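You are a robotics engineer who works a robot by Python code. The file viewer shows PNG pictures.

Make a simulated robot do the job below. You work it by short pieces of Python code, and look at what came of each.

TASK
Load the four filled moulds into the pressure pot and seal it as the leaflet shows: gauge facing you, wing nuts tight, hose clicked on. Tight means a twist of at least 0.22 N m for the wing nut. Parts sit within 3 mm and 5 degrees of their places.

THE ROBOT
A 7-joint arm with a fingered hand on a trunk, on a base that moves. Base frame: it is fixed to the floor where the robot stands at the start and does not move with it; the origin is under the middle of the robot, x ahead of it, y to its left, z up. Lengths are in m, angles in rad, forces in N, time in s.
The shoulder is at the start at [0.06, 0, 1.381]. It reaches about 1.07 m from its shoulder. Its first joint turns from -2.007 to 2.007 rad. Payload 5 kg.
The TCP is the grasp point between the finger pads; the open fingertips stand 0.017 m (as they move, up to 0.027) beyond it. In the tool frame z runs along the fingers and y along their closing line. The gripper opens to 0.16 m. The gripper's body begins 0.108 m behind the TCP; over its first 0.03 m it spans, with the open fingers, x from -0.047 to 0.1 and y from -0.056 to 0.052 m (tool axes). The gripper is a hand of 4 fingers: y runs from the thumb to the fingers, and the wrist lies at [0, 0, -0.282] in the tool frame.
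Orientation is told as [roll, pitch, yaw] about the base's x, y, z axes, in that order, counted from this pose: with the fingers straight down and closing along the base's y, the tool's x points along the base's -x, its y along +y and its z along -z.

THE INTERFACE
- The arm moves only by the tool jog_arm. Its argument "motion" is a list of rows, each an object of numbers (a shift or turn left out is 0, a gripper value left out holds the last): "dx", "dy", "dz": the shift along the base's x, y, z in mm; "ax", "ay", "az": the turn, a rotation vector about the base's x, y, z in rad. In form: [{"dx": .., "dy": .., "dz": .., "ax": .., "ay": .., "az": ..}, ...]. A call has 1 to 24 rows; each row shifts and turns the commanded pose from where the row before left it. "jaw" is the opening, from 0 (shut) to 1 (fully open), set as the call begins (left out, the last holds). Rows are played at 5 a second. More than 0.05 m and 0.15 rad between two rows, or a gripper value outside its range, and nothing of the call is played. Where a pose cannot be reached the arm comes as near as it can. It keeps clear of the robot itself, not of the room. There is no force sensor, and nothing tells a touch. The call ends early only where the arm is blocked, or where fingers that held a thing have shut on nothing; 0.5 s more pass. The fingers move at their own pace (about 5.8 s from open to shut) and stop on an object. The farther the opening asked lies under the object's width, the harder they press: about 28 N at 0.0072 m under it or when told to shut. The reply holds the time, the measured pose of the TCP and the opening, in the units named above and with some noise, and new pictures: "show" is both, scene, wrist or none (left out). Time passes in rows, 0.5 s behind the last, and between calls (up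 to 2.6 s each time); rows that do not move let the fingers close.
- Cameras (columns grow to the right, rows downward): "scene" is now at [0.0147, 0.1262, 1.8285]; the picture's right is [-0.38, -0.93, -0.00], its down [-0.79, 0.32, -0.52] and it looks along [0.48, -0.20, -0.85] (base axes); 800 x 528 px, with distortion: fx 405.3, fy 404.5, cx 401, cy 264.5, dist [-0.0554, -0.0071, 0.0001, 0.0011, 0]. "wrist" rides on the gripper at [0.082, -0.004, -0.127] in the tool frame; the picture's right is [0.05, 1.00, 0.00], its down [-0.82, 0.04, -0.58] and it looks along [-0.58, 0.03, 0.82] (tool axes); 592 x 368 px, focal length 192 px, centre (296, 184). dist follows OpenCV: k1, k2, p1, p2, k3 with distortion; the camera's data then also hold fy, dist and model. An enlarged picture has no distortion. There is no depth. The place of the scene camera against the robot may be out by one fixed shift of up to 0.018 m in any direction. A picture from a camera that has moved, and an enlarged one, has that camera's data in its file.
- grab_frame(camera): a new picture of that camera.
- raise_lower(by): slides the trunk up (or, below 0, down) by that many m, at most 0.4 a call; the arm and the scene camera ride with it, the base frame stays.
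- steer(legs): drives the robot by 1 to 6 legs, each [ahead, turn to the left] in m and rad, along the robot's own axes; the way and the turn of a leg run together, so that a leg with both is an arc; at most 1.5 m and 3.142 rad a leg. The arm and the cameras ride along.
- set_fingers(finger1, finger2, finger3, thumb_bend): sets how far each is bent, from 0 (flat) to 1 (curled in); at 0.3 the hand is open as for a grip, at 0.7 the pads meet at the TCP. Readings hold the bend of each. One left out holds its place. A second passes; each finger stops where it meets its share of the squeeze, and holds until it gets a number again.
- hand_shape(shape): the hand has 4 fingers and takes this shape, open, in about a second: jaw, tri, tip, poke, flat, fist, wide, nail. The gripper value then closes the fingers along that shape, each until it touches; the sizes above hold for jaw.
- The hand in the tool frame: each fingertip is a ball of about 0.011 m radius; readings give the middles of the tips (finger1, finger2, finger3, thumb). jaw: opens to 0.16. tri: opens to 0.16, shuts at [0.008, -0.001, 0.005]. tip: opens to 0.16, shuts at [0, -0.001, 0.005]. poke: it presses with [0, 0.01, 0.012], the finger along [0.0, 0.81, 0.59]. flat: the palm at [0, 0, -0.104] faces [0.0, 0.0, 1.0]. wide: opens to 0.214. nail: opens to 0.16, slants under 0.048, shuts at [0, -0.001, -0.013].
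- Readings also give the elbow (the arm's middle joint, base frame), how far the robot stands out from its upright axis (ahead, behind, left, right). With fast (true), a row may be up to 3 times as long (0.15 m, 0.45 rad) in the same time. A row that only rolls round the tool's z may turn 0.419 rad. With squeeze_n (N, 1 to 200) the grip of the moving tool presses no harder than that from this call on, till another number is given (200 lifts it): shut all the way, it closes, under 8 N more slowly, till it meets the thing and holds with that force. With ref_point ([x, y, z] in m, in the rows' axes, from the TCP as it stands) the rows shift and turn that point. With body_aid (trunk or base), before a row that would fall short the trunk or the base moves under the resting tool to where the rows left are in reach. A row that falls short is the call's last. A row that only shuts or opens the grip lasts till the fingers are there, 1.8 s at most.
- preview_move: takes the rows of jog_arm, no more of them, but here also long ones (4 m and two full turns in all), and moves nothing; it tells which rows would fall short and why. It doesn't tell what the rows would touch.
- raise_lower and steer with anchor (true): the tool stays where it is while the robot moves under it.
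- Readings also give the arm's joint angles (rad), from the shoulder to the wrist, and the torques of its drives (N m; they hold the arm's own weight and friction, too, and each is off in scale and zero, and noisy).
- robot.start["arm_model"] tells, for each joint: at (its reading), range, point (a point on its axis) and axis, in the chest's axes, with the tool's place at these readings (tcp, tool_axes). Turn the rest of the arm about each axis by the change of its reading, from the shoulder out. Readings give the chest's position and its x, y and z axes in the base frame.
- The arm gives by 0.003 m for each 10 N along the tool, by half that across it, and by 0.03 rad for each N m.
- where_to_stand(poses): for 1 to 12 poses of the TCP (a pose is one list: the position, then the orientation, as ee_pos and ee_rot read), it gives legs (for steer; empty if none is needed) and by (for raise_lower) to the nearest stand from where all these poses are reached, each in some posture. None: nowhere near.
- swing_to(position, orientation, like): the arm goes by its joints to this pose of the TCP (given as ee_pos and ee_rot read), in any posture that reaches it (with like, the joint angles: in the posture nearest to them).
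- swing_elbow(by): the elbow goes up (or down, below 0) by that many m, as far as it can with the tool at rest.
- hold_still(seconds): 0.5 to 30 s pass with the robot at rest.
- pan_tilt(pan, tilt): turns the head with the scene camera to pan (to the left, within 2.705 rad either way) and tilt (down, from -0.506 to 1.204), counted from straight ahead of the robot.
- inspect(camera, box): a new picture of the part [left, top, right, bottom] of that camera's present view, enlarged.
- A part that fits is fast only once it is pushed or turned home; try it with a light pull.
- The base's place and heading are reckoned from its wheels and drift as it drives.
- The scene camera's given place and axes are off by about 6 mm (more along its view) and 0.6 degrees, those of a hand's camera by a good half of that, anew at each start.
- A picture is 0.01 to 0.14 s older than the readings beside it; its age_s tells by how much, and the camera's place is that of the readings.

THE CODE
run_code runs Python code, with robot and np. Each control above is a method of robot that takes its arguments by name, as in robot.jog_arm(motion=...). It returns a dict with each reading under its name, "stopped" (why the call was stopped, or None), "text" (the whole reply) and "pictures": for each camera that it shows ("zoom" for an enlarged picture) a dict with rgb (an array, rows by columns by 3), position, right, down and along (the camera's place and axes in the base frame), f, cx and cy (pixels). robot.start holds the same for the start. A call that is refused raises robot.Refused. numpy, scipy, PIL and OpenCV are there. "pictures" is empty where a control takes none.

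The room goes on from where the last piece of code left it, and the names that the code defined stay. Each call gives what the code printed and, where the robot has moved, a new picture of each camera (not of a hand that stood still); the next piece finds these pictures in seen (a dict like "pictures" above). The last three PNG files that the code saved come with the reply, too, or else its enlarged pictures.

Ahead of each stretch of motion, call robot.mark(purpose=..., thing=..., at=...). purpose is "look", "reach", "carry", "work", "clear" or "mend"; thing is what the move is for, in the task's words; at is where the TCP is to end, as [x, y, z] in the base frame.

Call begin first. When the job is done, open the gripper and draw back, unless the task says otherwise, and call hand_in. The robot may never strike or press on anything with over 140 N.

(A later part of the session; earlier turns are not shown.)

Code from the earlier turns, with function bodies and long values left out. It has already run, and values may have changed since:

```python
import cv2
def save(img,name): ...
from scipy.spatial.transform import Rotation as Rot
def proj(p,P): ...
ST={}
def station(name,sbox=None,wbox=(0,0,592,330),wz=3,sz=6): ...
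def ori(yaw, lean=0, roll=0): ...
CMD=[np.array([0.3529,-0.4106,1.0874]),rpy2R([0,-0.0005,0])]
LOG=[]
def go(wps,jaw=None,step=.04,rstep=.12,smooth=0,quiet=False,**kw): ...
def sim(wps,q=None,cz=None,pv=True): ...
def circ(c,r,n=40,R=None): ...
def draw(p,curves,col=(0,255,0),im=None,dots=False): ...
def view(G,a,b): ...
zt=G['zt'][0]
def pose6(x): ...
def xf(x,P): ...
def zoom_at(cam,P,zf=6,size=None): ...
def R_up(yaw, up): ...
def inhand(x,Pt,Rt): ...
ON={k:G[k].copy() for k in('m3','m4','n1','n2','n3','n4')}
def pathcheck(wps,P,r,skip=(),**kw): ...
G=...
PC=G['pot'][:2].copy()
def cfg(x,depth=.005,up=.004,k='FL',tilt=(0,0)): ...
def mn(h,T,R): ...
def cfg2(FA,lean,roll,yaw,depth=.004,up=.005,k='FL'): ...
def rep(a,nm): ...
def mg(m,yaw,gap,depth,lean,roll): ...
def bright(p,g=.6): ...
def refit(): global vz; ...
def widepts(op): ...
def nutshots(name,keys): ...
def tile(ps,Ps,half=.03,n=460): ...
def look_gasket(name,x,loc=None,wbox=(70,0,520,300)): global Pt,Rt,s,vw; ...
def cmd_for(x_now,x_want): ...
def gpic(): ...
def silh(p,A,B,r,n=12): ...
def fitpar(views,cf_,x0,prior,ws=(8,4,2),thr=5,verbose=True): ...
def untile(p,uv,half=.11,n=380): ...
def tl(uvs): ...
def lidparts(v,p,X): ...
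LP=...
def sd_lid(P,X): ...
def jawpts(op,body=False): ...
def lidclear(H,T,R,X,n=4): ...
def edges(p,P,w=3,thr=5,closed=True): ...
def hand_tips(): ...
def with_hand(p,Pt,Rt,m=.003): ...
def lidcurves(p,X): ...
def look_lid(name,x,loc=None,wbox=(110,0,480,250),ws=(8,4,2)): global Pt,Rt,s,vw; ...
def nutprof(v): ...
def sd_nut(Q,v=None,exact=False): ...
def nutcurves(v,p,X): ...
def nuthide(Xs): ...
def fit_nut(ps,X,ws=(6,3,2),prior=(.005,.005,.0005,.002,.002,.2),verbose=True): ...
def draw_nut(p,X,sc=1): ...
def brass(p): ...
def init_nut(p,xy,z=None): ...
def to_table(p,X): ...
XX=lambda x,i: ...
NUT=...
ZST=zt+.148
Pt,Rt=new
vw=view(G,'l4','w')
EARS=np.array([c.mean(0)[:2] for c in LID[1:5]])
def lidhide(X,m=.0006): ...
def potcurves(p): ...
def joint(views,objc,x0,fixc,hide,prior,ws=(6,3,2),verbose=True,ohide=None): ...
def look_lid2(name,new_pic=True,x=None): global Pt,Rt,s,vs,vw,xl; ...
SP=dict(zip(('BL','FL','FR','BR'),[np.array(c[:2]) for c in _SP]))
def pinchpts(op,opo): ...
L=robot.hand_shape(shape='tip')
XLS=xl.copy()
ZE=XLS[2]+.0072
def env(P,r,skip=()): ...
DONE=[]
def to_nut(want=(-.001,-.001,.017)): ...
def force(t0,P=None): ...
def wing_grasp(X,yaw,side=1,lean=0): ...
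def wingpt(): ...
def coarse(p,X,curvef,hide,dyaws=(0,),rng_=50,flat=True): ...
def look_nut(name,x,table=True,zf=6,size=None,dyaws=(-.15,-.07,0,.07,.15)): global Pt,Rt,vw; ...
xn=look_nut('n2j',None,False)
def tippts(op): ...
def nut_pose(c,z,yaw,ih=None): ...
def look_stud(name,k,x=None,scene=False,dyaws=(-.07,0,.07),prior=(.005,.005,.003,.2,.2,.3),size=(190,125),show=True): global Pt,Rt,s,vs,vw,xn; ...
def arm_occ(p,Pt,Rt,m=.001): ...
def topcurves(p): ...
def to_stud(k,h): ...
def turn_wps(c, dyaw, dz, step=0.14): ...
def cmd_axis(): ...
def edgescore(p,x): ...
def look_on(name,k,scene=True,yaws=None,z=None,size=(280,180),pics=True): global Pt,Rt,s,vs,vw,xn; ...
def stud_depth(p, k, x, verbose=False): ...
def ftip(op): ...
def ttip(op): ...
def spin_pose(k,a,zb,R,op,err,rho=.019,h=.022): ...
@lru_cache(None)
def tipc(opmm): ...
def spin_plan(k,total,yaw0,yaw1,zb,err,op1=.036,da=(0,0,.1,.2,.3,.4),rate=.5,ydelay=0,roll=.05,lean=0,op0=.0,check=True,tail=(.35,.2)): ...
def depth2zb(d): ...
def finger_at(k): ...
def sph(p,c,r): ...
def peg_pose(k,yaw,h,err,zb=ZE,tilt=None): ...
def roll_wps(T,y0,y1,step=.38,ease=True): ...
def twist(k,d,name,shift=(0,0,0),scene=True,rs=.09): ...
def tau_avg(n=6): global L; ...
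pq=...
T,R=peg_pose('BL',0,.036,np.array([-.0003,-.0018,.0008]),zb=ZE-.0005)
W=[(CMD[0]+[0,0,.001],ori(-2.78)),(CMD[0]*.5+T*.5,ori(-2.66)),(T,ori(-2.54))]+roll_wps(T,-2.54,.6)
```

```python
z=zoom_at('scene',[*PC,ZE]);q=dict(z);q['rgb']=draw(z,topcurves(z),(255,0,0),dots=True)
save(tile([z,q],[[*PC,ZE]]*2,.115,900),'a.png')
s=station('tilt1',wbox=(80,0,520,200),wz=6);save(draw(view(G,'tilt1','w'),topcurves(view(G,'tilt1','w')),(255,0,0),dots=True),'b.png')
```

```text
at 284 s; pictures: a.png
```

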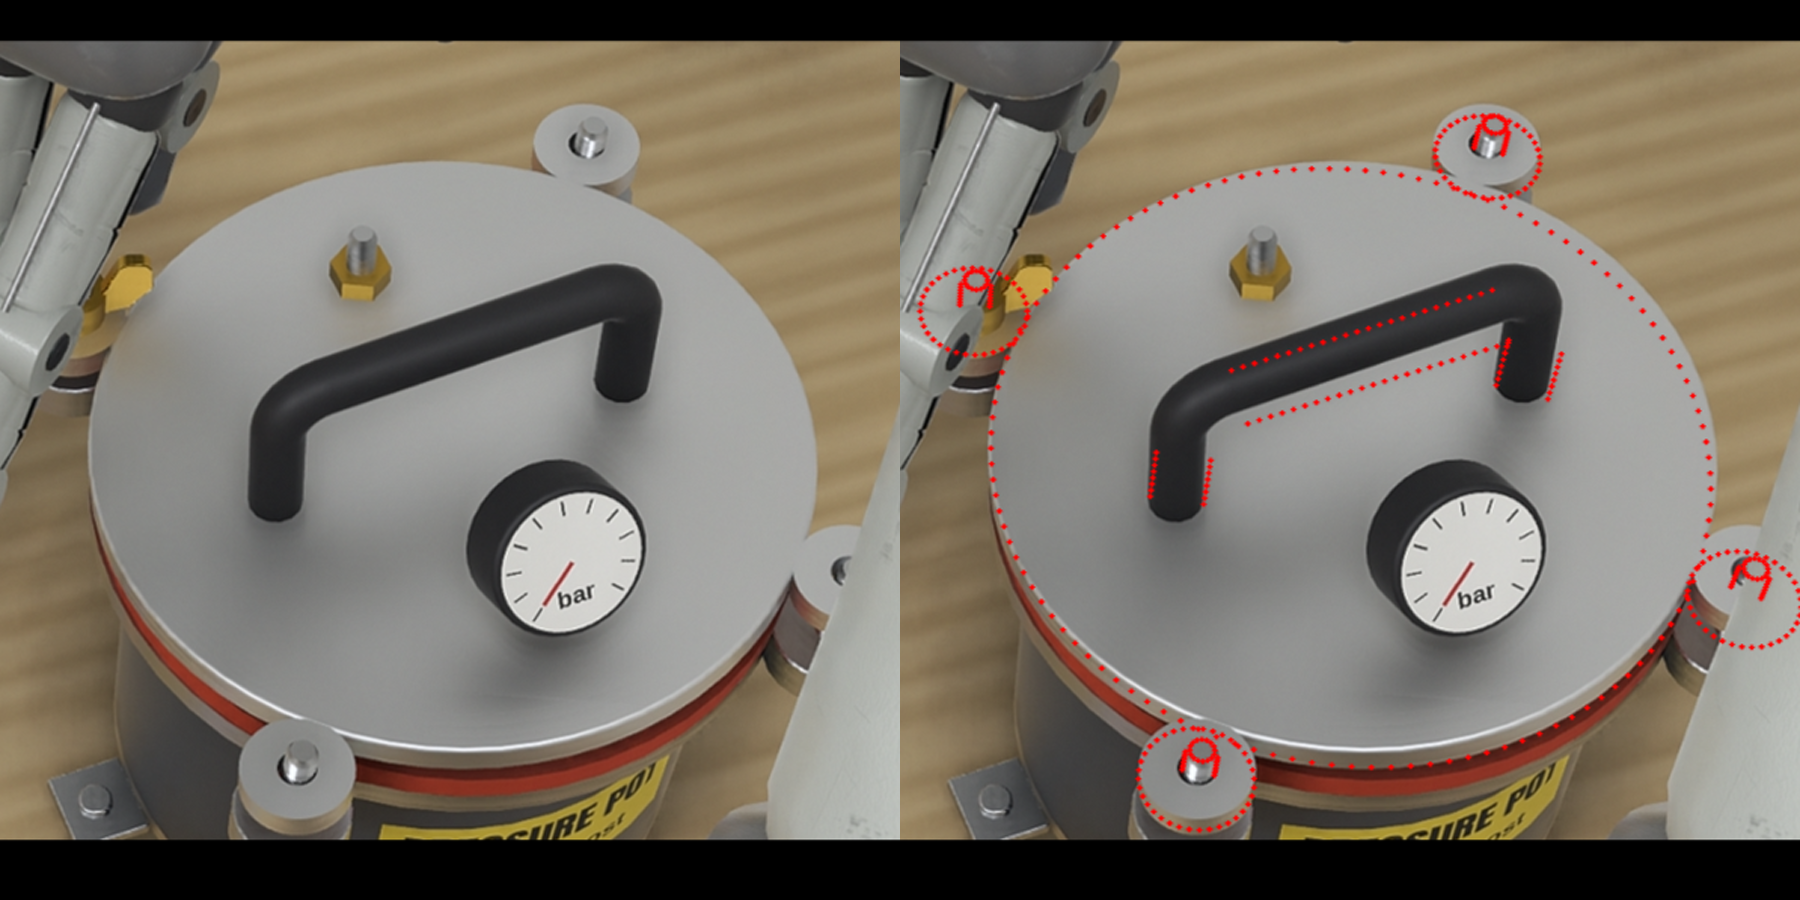

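```python
def lid_tilted(k,t,rp=.085):
    d=np.r_[np.array(SP[k])-PC,0];d/=np.linalg.norm(d);ax=np.cross([0,0,1],d);piv=np.r_[PC,XLS[2]]+d*rp;Rr=Rot.from_rotvec(ax*t).as_matrix();p,R=pose6(np.array(XLS))
    X=np.array(XLS,float);X[:3]=piv+Rr@(p-piv);X[3:5]+=ax[:2]*t;return X
def lidc(p,X): return [xf(X,circ([0,0,.0066],.0915,120))]+[xf(X,circ([*e,.0072],.014,36)) for e in EARS]+lidparts(LP,p,X)[:7]
def cscore(p,cs):
    im=cv2.GaussianBlur(p['rgb'].astype(np.float32),(0,0),1.);gx=cv2.Sobel(im,-1,1,0)/8;gy=cv2.Sobel(im,-1,0,1)/8;h,w=gx.shape[:2];out=[]
    for C in cs:
        U=[];N=[]
        for P in C: u=proj(p,P);t=np.gradient(u,axis=0);t/=np.linalg.norm(t,axis=1)[:,None]+1e-9;U.append(u);N.append(np.c_[t[:,1],-t[:,0]])
        U=np.vstack(U);N=np.vstack(N);Q=U.astype(int);ok=(Q[:,0]>3)&(Q[:,0]<w-4)&(Q[:,1]>3)&(Q[:,1]<h-4);ix,iy=Q[ok].T;N=N[ok]
        out.append(np.minimum(np.linalg.norm(gx[iy,ix]*N[:,0,None]+gy[iy,ix]*N[:,1,None],axis=1),40).sum()/len(U))
    return np.array(out)
ts=np.arange(-.005,.06,.001)
def lid_tilt(p,k='BL'): sc=cscore(p,[lidc(p,lid_tilted(k,t)) for t in ts]);return ts[sc.argmax()].round(3),sc.max().round(1)
print('now',lid_tilt(z),lid_tilt(view(G,'tilt1','w')))
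for n in 'lmnopqrstuv':
    s_=ST['bl_'+n];print(n,round(s_['xn'][5],2),lid_tilt(s_['vs']) if s_['vs']['cam']=='scene' else None,lid_tilt(view(G,'bl_'+n,'w')))
```

```text
now (np.float64(0.058), np.float64(24.1)) (np.float64(0.059), np.float64(4.5))
l 1.79 (np.float64(-0.001), np.float64(16.9)) (np.float64(-0.004), np.float64(5.5))
m 1.19 (np.float64(-0.001), np.float64(18.4)) (np.float64(0.017), np.float64(2.3))
n 0.91 (np.float64(-0.002), np.float64(17.6)) (np.float64(0.016), np.float64(3.1))
o 0.6 (np.float64(-0.001), np.float64(17.4)) (np.float64(-0.002), np.float64(2.7))
p 0.31 (np.float64(0.0), np.float64(17.3)) (np.float64(0.031), np.float64(2.8))
q -0.02 (np.float64(0.0), np.float64(16.3)) (np.float64(0.029), np.float64(5.6))
r -0.5 (np.float64(0.0), np.float64(12.6)) (np.float64(0.003), np.float64(4.1))
s -0.67 (np.float64(0.0), np.float64(10.5)) (np.float64(-0.004), np.float64(2.1))
t -0.96 (np.float64(0.004), np.float64(8.2)) (np.float64(0.047), np.float64(2.0))
u -1.43 None (np.float64(0.046), np.float64(2.8))
v -1.93 None (np.float64(0.045), np.float64(3.6))
at 284 s; pictures: none, as the robot has not moved
```

```python
ts=np.arange(-.005,.08,.001)
print('now',lid_tilt(z))
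for n in 'lmnopqrst':
    s_=ST['bl_'+n];p=dict(s_['vs']);p.update({a:z[a] for a in('position','right','down','along')});print(n,round(s_['xn'][5],2),lid_tilt(p),s_['L']['chest position'][2])
X=lid_tilted('BL',lid_tilt(z)[0]);save(draw(z,lidc(z,X),(255,0,0),dots=True),'a.png');print({k:round((xf(X,[*e,.0072])[2]-ZE)*1000,1) for k,e in enumerate(EARS)})
save(np.vstack([np.hstack([ST['bl_'+n]['vs']['rgb'][100:500,300:780] for n in r]) for r in('mnop','qrst')]),'b.png')
```

```text
now (np.float64(0.06), np.float64(24.1))
l 1.79 (np.float64(-0.003), np.float64(15.7)) 1.2612
m 1.19 (np.float64(-0.005), np.float64(17.6)) 1.2612
n 0.91 (np.float64(-0.005), np.float64(16.0)) 1.2612
o 0.6 (np.float64(-0.003), np.float64(16.6)) 1.2609
p 0.31 (np.float64(-0.001), np.float64(16.8)) 1.2608
q -0.02 (np.float64(-0.005), np.float64(15.1)) 1.2608
r -0.5 (np.float64(-0.005), np.float64(11.6)) 1.2608
s -0.67 (np.float64(-0.001), np.float64(9.4)) 1.2608
t -0.96 (np.float64(-0.001), np.float64(7.0)) 1.2608
{0: np.float64(-1.2), 1: np.float64(5.1), 2: np.float64(11.4), 3: np.float64(5.1)}
at 284 s; pictures: a.png, b.png
```

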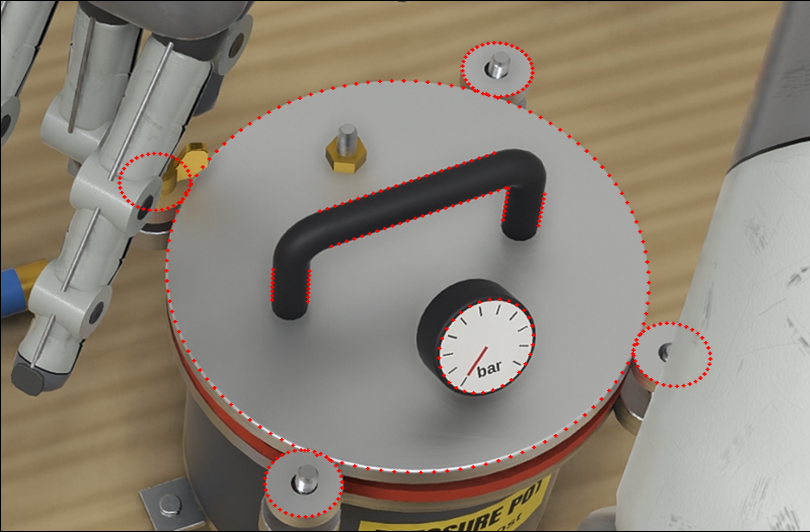

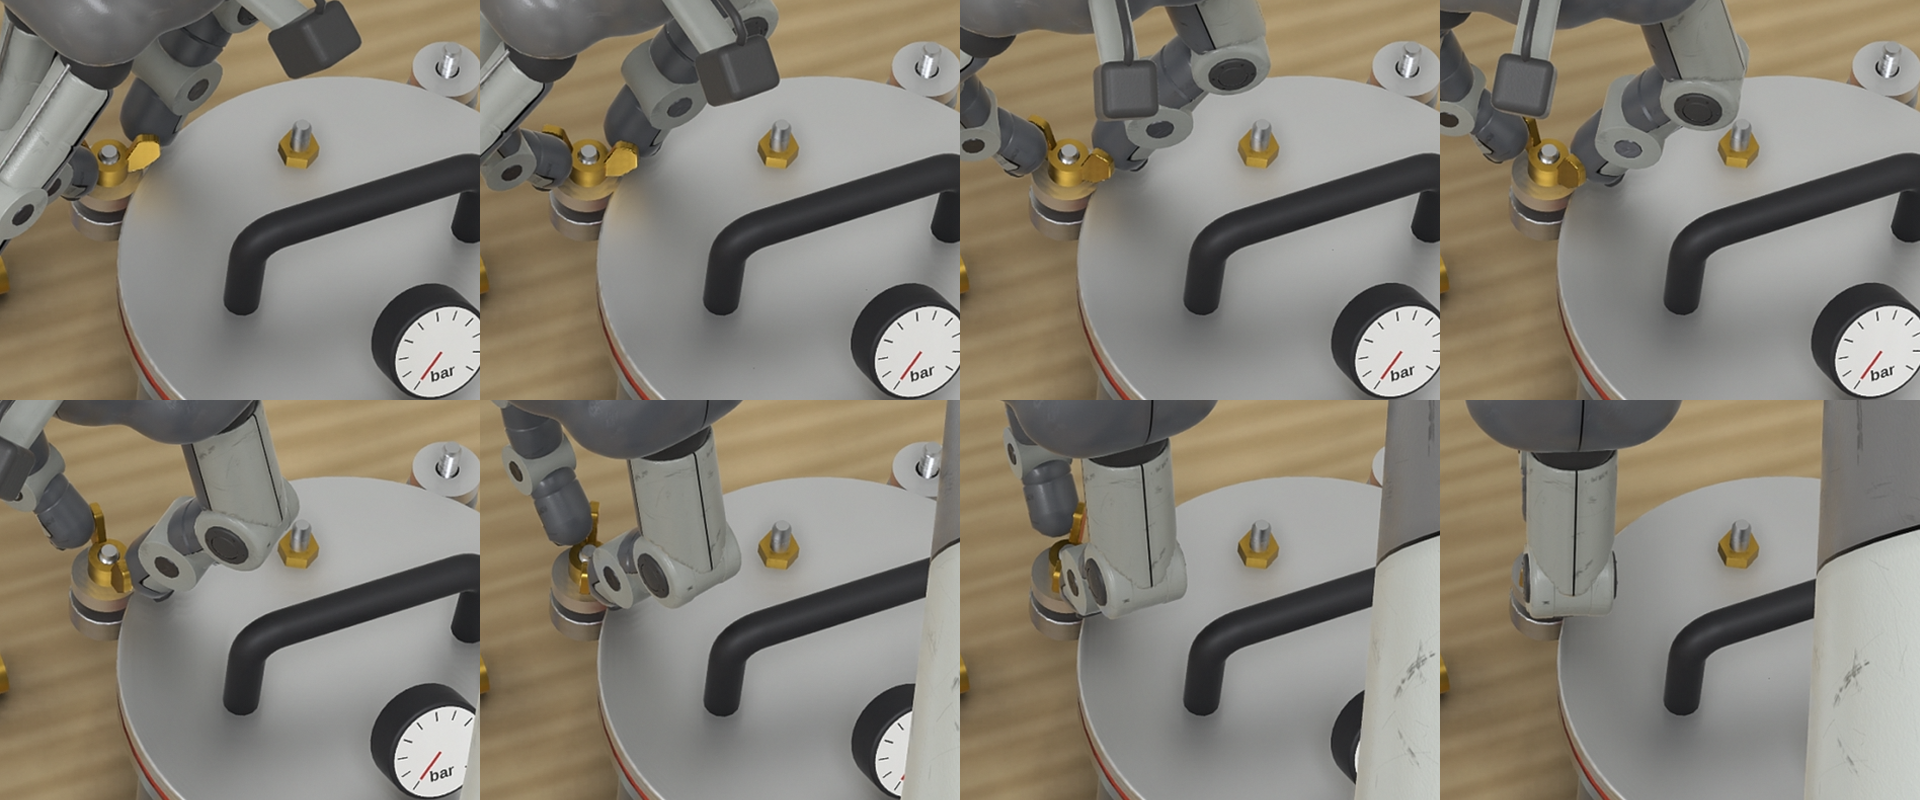

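```python
XLS0=np.array(XLS,float).copy();XLS=lid_tilted('BL',.06);Ph,rh=tipc(12)
for h in(.0185,.036):
    out=[]
    for yaw in np.arange(1.6,-1.8,-.1):
        T,R=peg_pose('BL',yaw,h,np.zeros(3));c=env(Ph@R.T+T,rh,('studBL','earBL','pot'))[0];out.append('%.1f:%d%s'%(yaw,c[0],c[1][:1]))
    print(h,' '.join(out))
look_on('bl_w','BL',scene=False,z=ZE-.0006);XLT=XLS.copy();XLS=XLS0.copy()
```

```text
0.0185 1.6:-3h 1.5:0h 1.4:4h 1.3:10h 1.2:16h 1.1:23h 1.0:30h 0.9:38h 0.8:45h 0.7:47n 0.6:45n 0.5:43n 0.4:40n 0.3:38n 0.2:35n 0.1:33n -0.0:31n -0.1:30n -0.2:29n -0.3:29n -0.4:30n -0.5:31n -0.6:27h -0.7:24h -0.8:20h -0.9:17h -1.0:15h -1.1:13h -1.2:12h -1.3:12h -1.4:13h -1.5:15h -1.6:18h -1.7:22h
0.036 1.6:2h 1.5:6h 1.4:10h 1.3:15h 1.2:21h 1.1:28h 1.0:35h 0.9:43h 0.8:50h 0.7:52h 0.6:50n 0.5:49n 0.4:47n 0.3:45n 0.2:44n 0.1:42n -0.0:41n -0.1:40n -0.2:40n -0.3:40n -0.4:40n -0.5:38h -0.6:34h -0.7:31h -0.8:29h -0.9:26h -1.0:24h -1.1:23h -1.2:22h -1.3:22h -1.4:23h -1.5:25h -1.6:27h -1.7:29h
err [-0.0001 -0.0019  0.0005] nut off [-0.14 -0.14] above ear -0.60 tilt [-0.0071  0.0067] yaw 1.230 | in tool [-0.0001  0.0007  0.0418] hand-nut -0.627 cmd-hand -0.002
at 284 s; pictures: a.png
```

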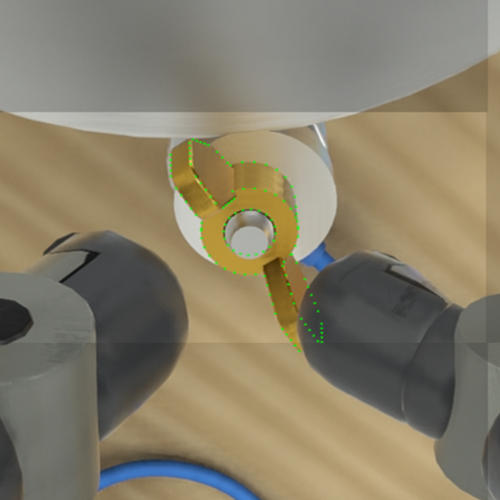

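```python
T,_=peg_pose('BL',0,.0185,np.array([.0005,-.0007,.0005]),zb=ZE-.0005)
robot.mark(purpose='mend',thing='wing nut',at=T.tolist())
W=roll_wps(CMD[0].copy(),.6,-1.4)+[(T,ori(-1.36),.007)]+roll_wps(T,-1.36,-.9,step=.12,ease=False)+roll_wps(T,-.9,1.38,step=.3)
go(W,jaw=.0125/.16,step=1,rstep=.41)
z=zoom_at('scene',[*PC,ZE]);print(lid_tilt(z));save(draw(z,topcurves(z),(255,0,0),dots=True),'b.png')
look_on('bl_x','BL',scene=False,z=ZE);stud_depth(vw,'BL',np.r_[xn[:2],ZE,xn[3:]],True)
```

```text
t 289.3 stop None pos [0.5829, -0.1172, 0.9407] rot [0.001, -0.002, 1.382] w 0.0119 | cmd [ 0.583  -0.1162  0.9387] [0.   0.   1.38]
  q [0.897, 0.808, 0.778, 2.033, -1.126, 0.806, -2.676] tau [-0.59, -22.37, 12.85, -4.37, 0.31, -0.32, 0.13] elbow [0.3286, -0.2137, 1.5087] chest 1.261
  tips [[0.0298, 0.1244, -0.0145], [-0.0001, 0.018, 0.008], [-0.0294, 0.1249, -0.0147], [-0.0001, -0.0178, 0.0044]] [0.01, 0.67, 0.01, 0.67]
(np.float64(-0.004), np.float64(23.3))
err [ 0.0001 -0.0022  0.0011] nut off [-0.01 -0.28] above ear 0.59 tilt [ 0.0093 -0.0072] yaw 0.587 | in tool [-0.0015 -0.0001  0.024 ] hand-nut 0.794 cmd-hand -0.001
[-0.08 -0.09 -3.1   3.02  4.32  8.02] [np.int64(38), np.int64(40), np.int64(23)] 0.04
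at 289 s; pictures: scene, wrist, b.png, a.png
```

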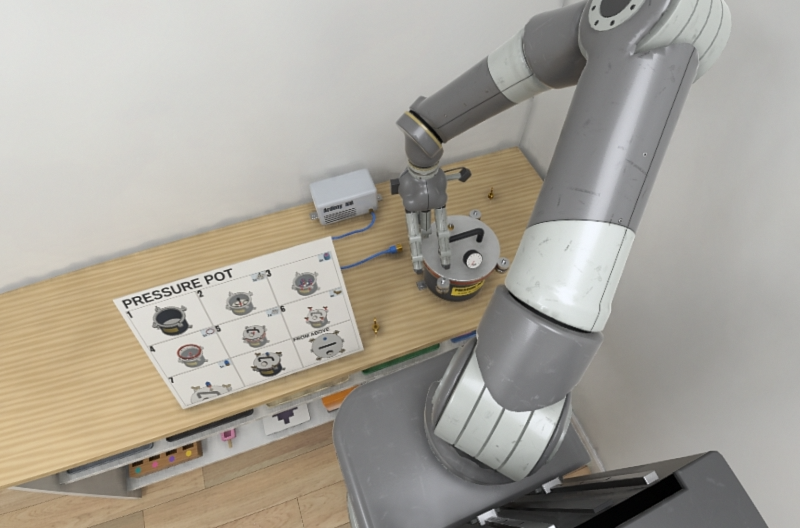

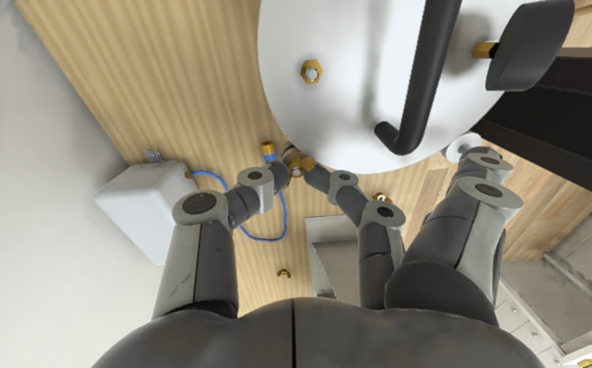

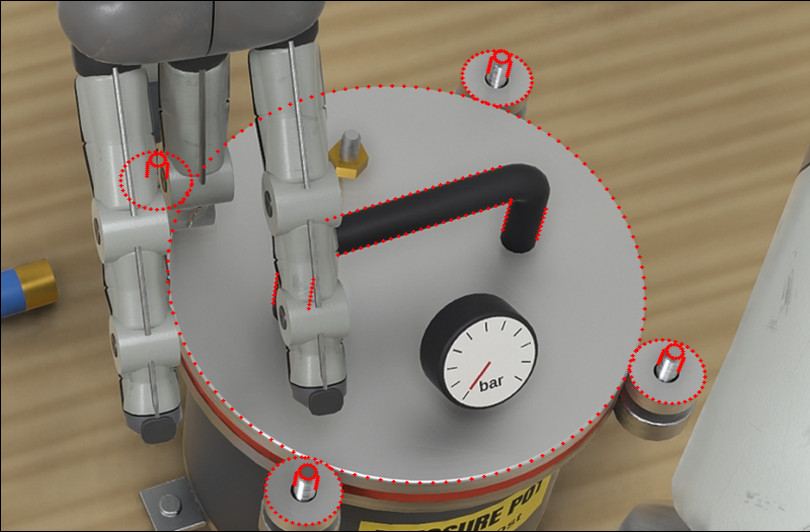

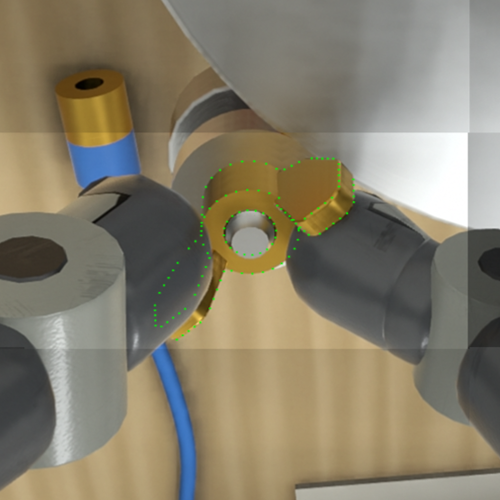

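```python
DONE.append('BL');WING={'BL':.587};DEP={'BL':-3.11};print(NUT,ON)
X1=np.r_[NUT['n1'][:2],zt,0,0,NUT['n1'][-1]];Tg,Rg=wing_grasp(X1,X1[5]);Ph,rh=tipc(26)
W=[(CMD[0]+[0,0,.022],ori(1.25),.008),(CMD[0]+[.005,-.005,.06],ori(1.05),.02),(Tg*.8+CMD[0]*.2+[0,0,.15],ori(-.2,0,.06),.035),(Tg+[0,0,.035],Rg,.03)]
pathcheck(W,Ph,rh,skip=('studBL',),rstep=.14,smooth=1);sim(W)
pathcheck([(Tg,Rg)],Ph,rh,skip=('n1',),start=(Tg+[0,0,.035],Rg))
```

```text
{'n1': array([ 0.7076, -0.4025,  0.7803,  0.    ,  0.    , -0.567 ]), 'n3': array([ 0.4427,  0.0503,  0.7803,  0.    ,  0.    , -0.288 ]), 'n4': array([ 0.6705,  0.28  ,  0.7803,  0.    ,  0.    , -0.49  ])} {'n1': array([ 0.7079, -0.4031]), 'n3': array([0.4427, 0.0504]), 'n4': array([0.671 , 0.2806])}
23 [(6, 'handle', 0), (6, 'pot', 0), (9, 'earBL', 0), (16, 'n1', 22), (20, 'studFL', 0), (28, 'earFL', 0)]
[ 0.583  -0.1162  0.9607] q [ 0.91  0.76  0.8   2.03 -1.07  0.83 -2.59] err 0.0000 elbow [ 0.319 -0.209  1.522]
[ 0.588  -0.1212  0.9987] q [ 0.94  0.69  0.83  2.01 -0.98  0.9  -2.51] err 0.0000 elbow [ 0.302 -0.198  1.542]
[ 0.6927 -0.3509  0.9791] q [ 0.89  1.01  0.55  1.26 -0.8   1.2  -2.01] err 0.0000 elbow [ 0.355 -0.255  1.438]
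[ 0.7201 -0.4095  0.8367] q [ 0.83  1.38  0.47  0.86 -0.75  1.16 -1.8 ] err 0.0000 elbow [ 0.394 -0.273  1.301]
every row is in reach
fingertips at the last pose, as now bent (base frame): [[0.761, -0.291, 0.865], [0.73, -0.396, 0.832], [0.811, -0.323, 0.865], [0.711, -0.425, 0.831]]
4 [(2, 'table', 3), (51, 'wallB', 0), (72, 'wallR', 0), (92, 'earBR', 2), (103, 'studBR', 1), (118, 'pot', 2)]
at 289 s; pictures: scene, wrist
```

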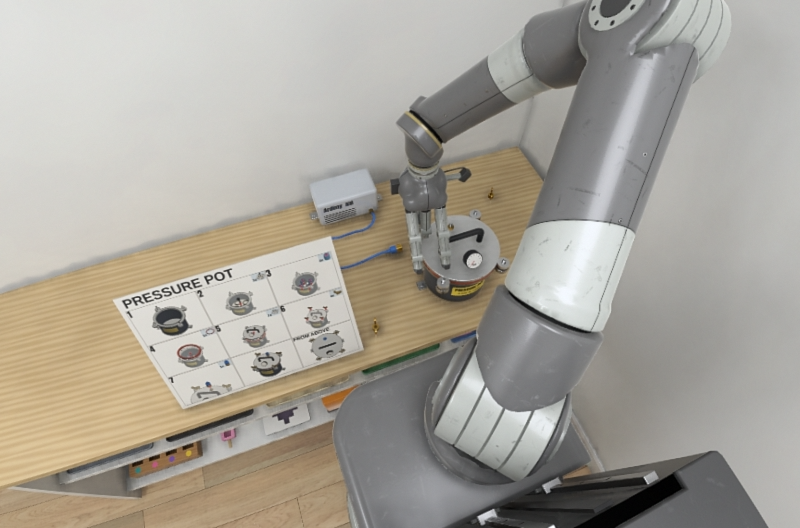

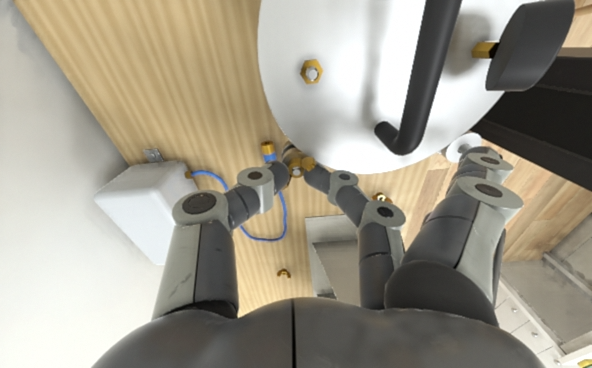

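```python
robot.mark(purpose='reach',thing='wing nut',at=Tg.tolist())
go(W,jaw=.024/.16,rstep=.14,smooth=1)
xn=look_nut('n1h',X1);print(wingpt())
```

```text
t 294.0 stop None pos [0.7198, -0.4091, 0.8385] rot [0.102, -0.002, -0.566] w 0.0244 | cmd [ 0.7201 -0.4095  0.8367] [ 0.1    0.    -0.567]
  q [0.831, 1.37, 0.452, 0.869, -0.73, 1.152, -1.806] tau [0.02, -35.06, 10.4, -7.61, 0.87, -0.16, 0.29] elbow [0.3947, -0.2733, 1.3048] chest 1.2611
  tips [[0.0298, 0.1244, -0.0145], [0.0001, 0.0225, 0.0075], [-0.0294, 0.1249, -0.0147], [-0.0004, -0.0247, 0.004]] [0.01, 0.64, 0.01, 0.63]
nut [ 0.7085 -0.4037  0.7802 -0.0004  0.0016 -0.5619] 119 84 sd [0.0002 0.0001 0.0004 0.0023 0.0033 0.0017]
err [ 0.0009 -0.0002 -0.0001] nut base in tool [ 0.0138 -0.0073  0.0559] up [-0.0014  0.1028 -0.9947] delta -0.003
[-0.0005 -0.0043  0.0348]
at 294 s; pictures: scene, wrist, a.png
```

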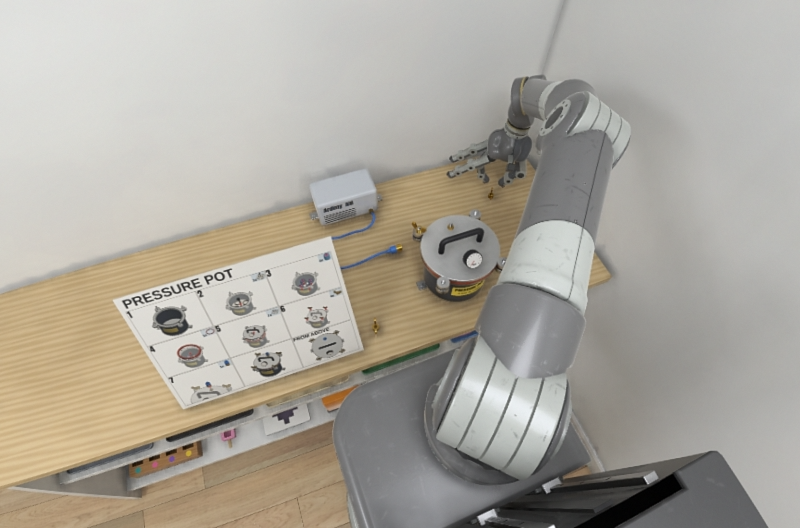

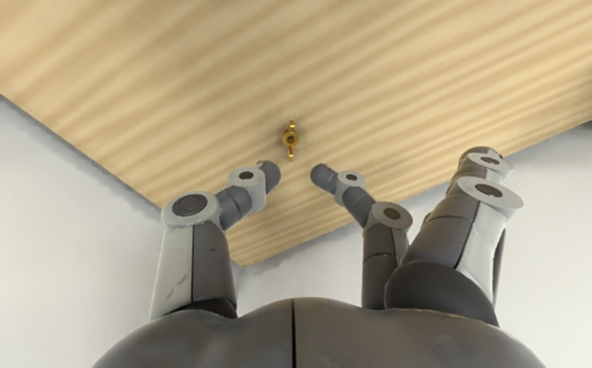

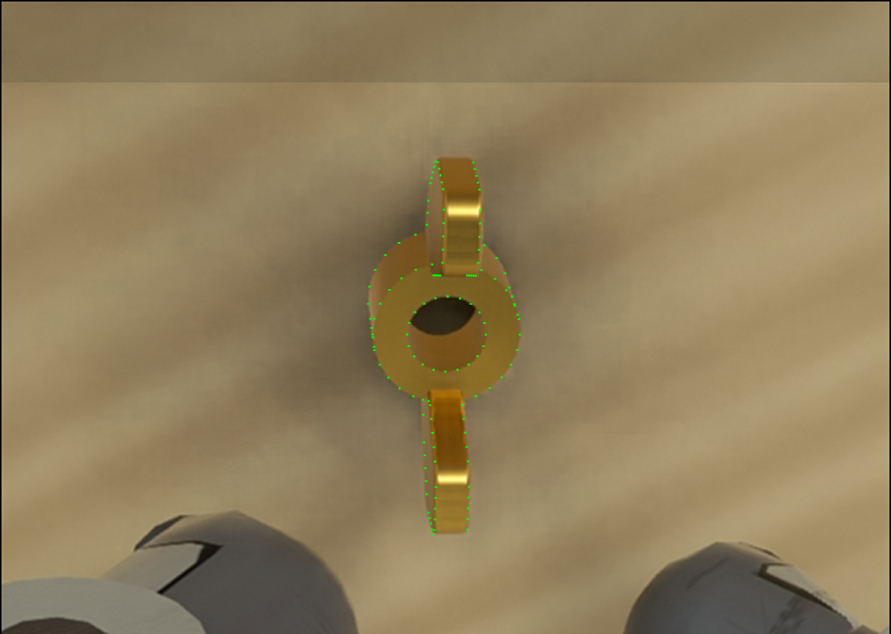

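```python
T=CMD[0]+Rt@wingpt()+[0,0,.001]
robot.mark(purpose='reach',thing='wing nut',at=T.tolist())
go([(T+[0,0,.008],None,.01),(T,None,.004)],jaw=.018/.16)
xn=look_nut('n1g',xn);print(wingpt())
```

```text
t 295.5 stop None pos [0.7195, -0.4115, 0.8017] rot [0.102, -0.002, -0.566] w 0.0192 | cmd [ 0.7201 -0.4104  0.8027] [ 0.1    0.    -0.567]
  q [0.817, 1.449, 0.445, 0.799, -0.726, 1.134, -1.819] tau [-0.93, -35.45, 9.7, -7.47, 0.89, -0.16, 0.28] elbow [0.3987, -0.2736, 1.2744] chest 1.2611
  tips [[0.0302, 0.1187, -0.0097], [0.0, 0.0193, 0.0059], [-0.0307, 0.1243, -0.0148], [-0.0004, -0.0218, 0.0039]] [0.05, 0.66, 0.02, 0.65]
nut [ 0.7071 -0.4032  0.7812  0.0013  0.0001 -0.5607] 111 75 sd [0.0001 0.0001 0.0003 0.0024 0.0025 0.0014]
err [-0.0007 -0.0005 -0.0006] nut base in tool [ 0.0146 -0.0021  0.0207] up [-0.0035  0.1006 -0.9949] delta -0.002
[ 0.0002  0.0008 -0.0005]
at 295 s; pictures: scene, wrist, a.png
```

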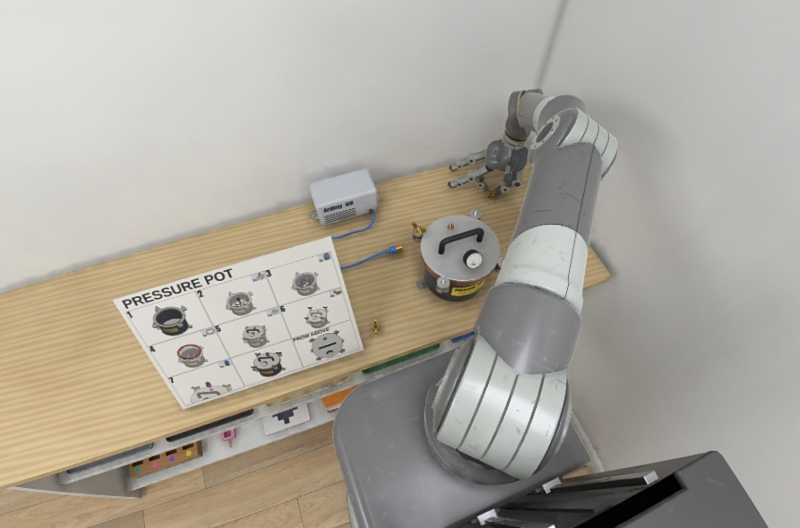

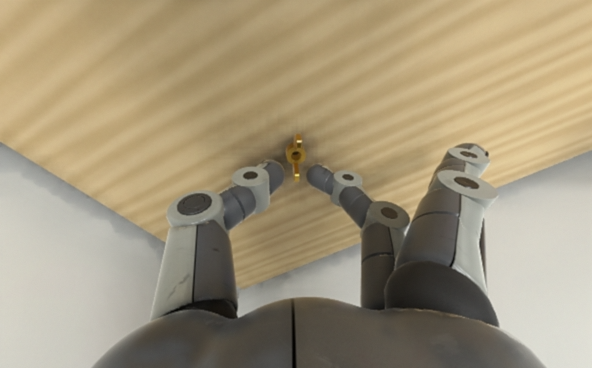

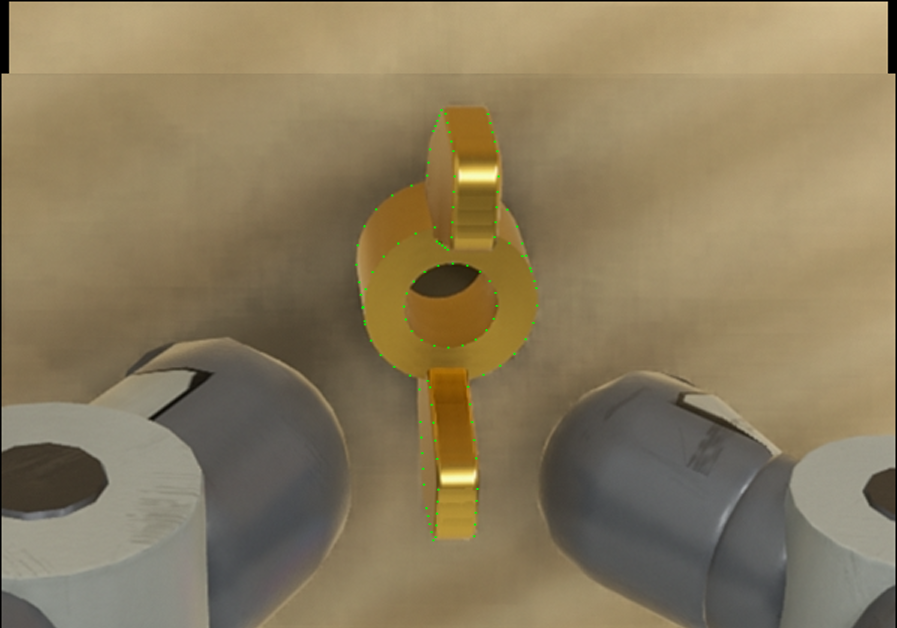

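```python
def pinch_lift(name):
    global xn
    go([(CMD[0].copy(),None)]*6,jaw=0,squeeze_n=7);xn=look_nut(name+'c',xn);print(wingpt())
pinch_lift('n1')
if np.linalg.norm(wingpt())<.003:
    robot.mark(purpose='carry',thing='wing nut',at=nut_pose(SP['FR'],ZE+.005,-1.85)[0].tolist())
    go([(CMD[0]+[0,0,.006],None,.003),(CMD[0]+[0,0,.03],None,.008)])
    xn=look_nut('n1l',None,table=False);print(wingpt())
```

```text
t 298.2 stop None pos [0.7196, -0.4113, 0.8018] rot [0.102, -0.002, -0.566] w 0.0026 | cmd [ 0.7201 -0.4104  0.8027] [ 0.1    0.    -0.567]
  q [0.817, 1.447, 0.445, 0.801, -0.726, 1.133, -1.817] tau [0.04, -34.81, 9.33, -8.28, 0.87, -0.12, 0.21] elbow [0.3987, -0.2736, 1.2744] chest 1.2611
  tips [[0.0308, 0.0945, 0.0044], [-0.0006, 0.0096, 0.0058], [-0.0312, 0.0967, 0.0039], [0.0, -0.0132, 0.0046]] [0.27, 0.7, 0.25, 0.69]
nut [ 0.7072 -0.4033  0.7817 -0.0005 -0.0244 -0.5533] 84 65 sd [0.0002 0.0001 0.0004 0.0025 0.0039 0.0026]
err [-0.0006 -0.0004 -0.0005] nut base in tool [ 0.0144 -0.0022  0.0204] up [ 0.0177  0.0889 -0.9959] delta -0.01
[ 0.0004  0.0007 -0.0011]
t 299.8 stop None pos [0.7194, -0.4124, 0.8337] rot [0.099, 0.003, -0.566] w 0.0025 | cmd [ 0.7201 -0.4104  0.8327] [ 0.1    0.    -0.567]
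  q [0.82, 1.386, 0.442, 0.841, -0.724, 1.168, -1.82] tau [-0.01, -35.16, 9.52, -8.61, 0.93, 0.04, 0.12] elbow [0.3977, -0.2704, 1.2968] chest 1.2611
  tips [[0.0298, 0.0944, 0.0053], [-0.0006, 0.0096, 0.0058], [-0.0303, 0.0956, 0.0043], [0.0, -0.0132, 0.0046]] [0.27, 0.7, 0.26, 0.69]
nut [ 0.7095 -0.4047  0.8125  0.0018 -0.0189 -0.5586] 86 65 sd [0.0002 0.0001 0.0003 0.0038 0.0039 0.0034]
err [ 0.0013 -0.0018  0.001 ] nut base in tool [ 0.0141 -0.0022  0.0211] up [ 0.0174  0.0876 -0.996 ] delta -0.008
[ 0.      0.0006 -0.0003]
at 300 s; pictures: scene, wrist, a.png
```

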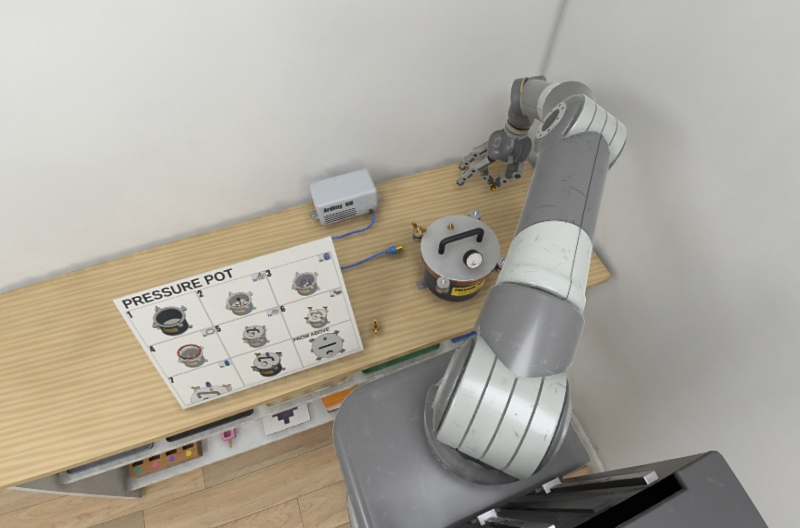

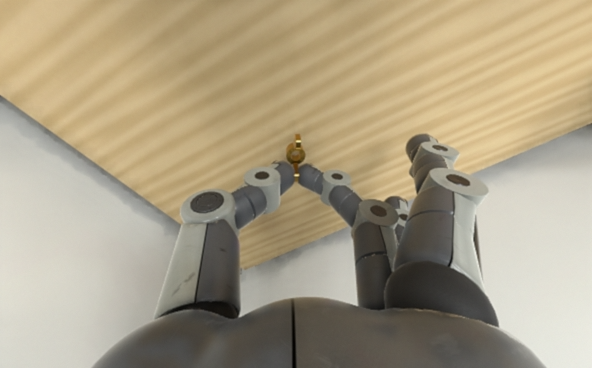

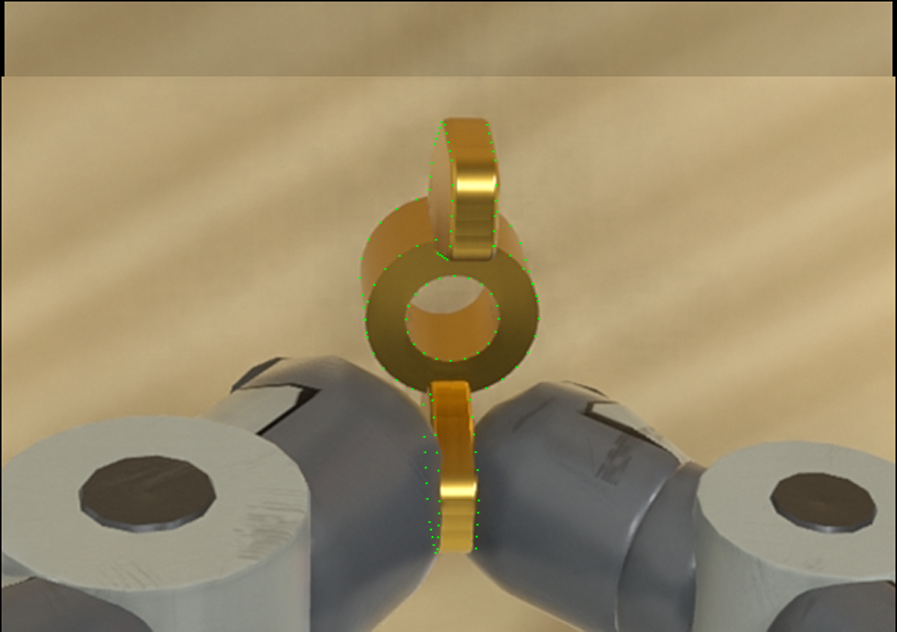

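```python
ihn=inhand(xn,Pt,Rt);ON.pop('n1');NUT.pop('n1');Ph,rh=tipc(2)
def yawscan(k,yaws):
    out=[]
    for yaw in yaws:
        T,R=nut_pose(SP[k],ZE+.004,yaw);c=env(Ph@R.T+T,rh,('stud'+k,'ear'+k,'pot'))[0];out.append('%.1f:%d%s'%(yaw,c[0],c[1][:1]))
    print(k,' '.join(out))
for k in('FR','BR','FL'): yawscan(k,np.arange(1.6,-4.7,-.2))
T,R=nut_pose(SP['FR'],ZST+.012,-1.75)
W=[(CMD[0]+[-.03,.005,.09],R_up(-.8,ihn[1]),.03),(T+[.06,-.04,.025],R_up(-1.6,ihn[1]),.035),(T,R,.02)]
Pn=np.vstack([Ph,ihn[0]+[0,0,-.01]]);rn=np.r_[rh,.02];pathcheck(W,Pn,rn,skip=('studFR',),rstep=.14,smooth=2);sim(W)
```

```text
FR 1.6:12h 1.4:15h 1.2:21h 1.0:26g 0.8:21g 0.6:16g 0.4:3g 0.2:-1g 0.0:2g -0.2:-6h -0.4:-15h -0.6:-5g -0.8:-8h -1.0:-13h -1.2:-11h -1.4:-4h -1.6:6h -1.8:19h -2.0:34h -2.2:49h -2.4:46g -2.6:40g -2.8:33g -3.0:25g -3.2:18g -3.4:11g -3.6:5g -3.8:4g -4.0:8g -4.2:13g -4.4:15h -4.6:11h
BR 1.6:2h 1.4:-7h 1.2:-15h 1.0:-6h 0.8:-13h 0.6:-11h 0.4:-4h 0.2:14n 0.0:13n -0.2:19s -0.4:26s -0.6:40s -0.8:58s -1.0:59h -1.2:51h -1.4:42h -1.6:32h -1.8:23h -2.0:16h -2.2:12h -2.4:13h -2.6:19h -2.8:25h -3.0:33h -3.2:31n -3.4:31n -3.6:33n -3.8:36n -4.0:37h -4.2:26h -4.4:14h -4.6:5h
FL 1.6:34h 1.4:25h 1.2:17h 1.0:12h 0.8:12h 0.6:16h 0.4:16g 0.2:9g 0.0:4g -0.2:4g -0.4:7g -0.6:12g -0.8:17g -1.0:16s -1.2:12s -1.4:7h -1.6:0h -1.8:-10h -2.0:-12h -2.2:-9h -2.4:-15h -2.6:-8h -2.8:0h -3.0:-8g -3.2:-8g -3.4:4g -3.6:21g -3.8:37g -4.0:49g -4.2:54g -4.4:47h -4.6:38h
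18 [(15, 'earFR', 17), (17, 'pot', 17), (21, 'handle', 17), (21, 'table', 0), (36, 'gauge', 17), (44, 'studBR', 13)]
[ 0.6901 -0.4054  0.9227] q [ 0.88  1.13  0.43  1.12 -0.67  1.13 -1.55] err 0.0000 elbow [ 0.366 -0.271  1.393]
[ 0.4897 -0.3147  0.9863] q [ 1.04  0.54  0.34  2.06 -0.36  0.6  -0.7 ] err 0.0000 elbow [ 0.25  -0.193  1.573]
[ 0.4297 -0.2747  0.9613] q [ 1.02  0.48  0.28  2.28 -0.29  0.39 -0.52] err 0.0000 elbow [ 0.24  -0.175  1.587]
every row is in reach
fingertips at the last pose, as now bent (base frame): [[0.528, -0.263, 0.965], [0.44, -0.278, 0.957], [0.518, -0.323, 0.965], [0.417, -0.274, 0.956]]
at 300 s; pictures: scene, wrist
```

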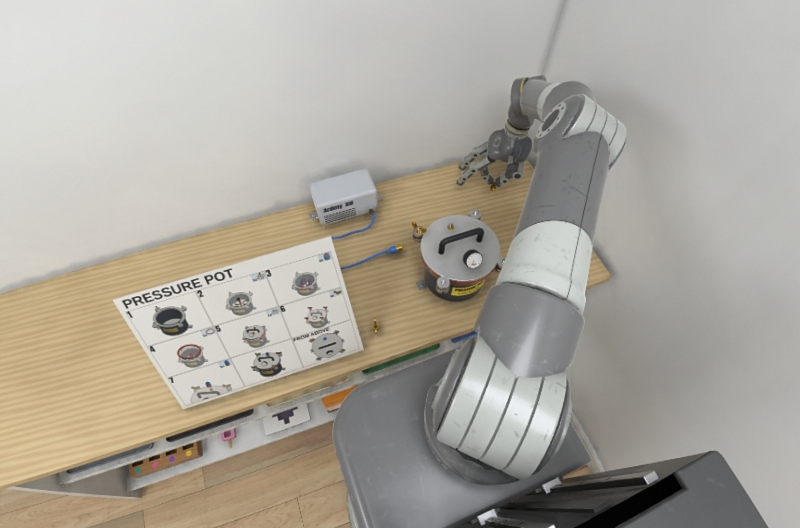

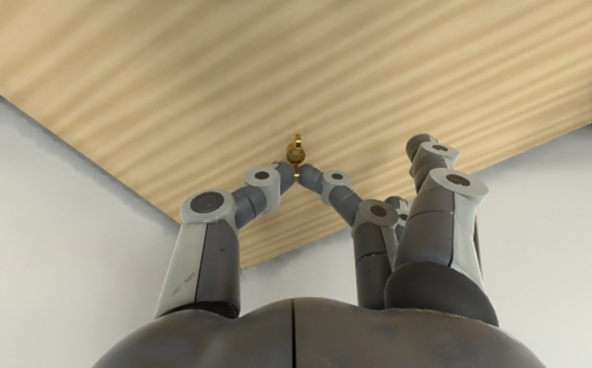

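```python
print([j['range'] for j in robot.start['arm_model']['joints']] if 'joints' in robot.start['arm_model'] else robot.start['arm_model'].keys())
W[-1]=(T-[0,0,.005],R,.015)
go(W,rstep=.14,smooth=2)
look_stud('fr_a','FR',scene=False,size=(280,180))
```

```text
dict_keys(['at', 'range', 'point', 'axis', 'slides', 'tcp', 'tool_axes'])
t 303.8 stop None pos [0.4305, -0.276, 0.9563] rot [0.086, 0.015, -1.75] w 0.003 | cmd [ 0.4297 -0.2747  0.9563] [ 0.0878  0.0174 -1.7492]
  q [1.012, 0.492, 0.265, 2.281, -0.293, 0.379, -0.511] tau [-0.64, -19.43, 5.3, -3.57, 0.52, -0.41, 0.27] elbow [0.2449, -0.1788, 1.5838] chest 1.2615
  tips [[0.0298, 0.0944, 0.0053], [0.0001, 0.0098, 0.0059], [-0.0304, 0.0935, 0.0044], [0.0005, -0.0123, 0.0034]] [0.27, 0.7, 0.27, 0.69]
joint n [(80, 90)] inl 137 sd [0.     0.0002 0.0004 0.0049 0.0038 0.0025] cams [-0.0009 -0.0007  0.0001  0.0023 -0.0062  0.0023]
err [ 0.0027 -0.0006 -0.0005] nut off (mm) vs stud top [ 2.81 -0.55  6.76] above ear 19.89 tilt [0.0047 0.0158] yaw -1.742 
 in tool [ 0.0141 -0.0021  0.0209] up [ 0.0175  0.1067 -0.9941] delta -0.005
at 304 s; pictures: scene, wrist, a.png, b.png
```

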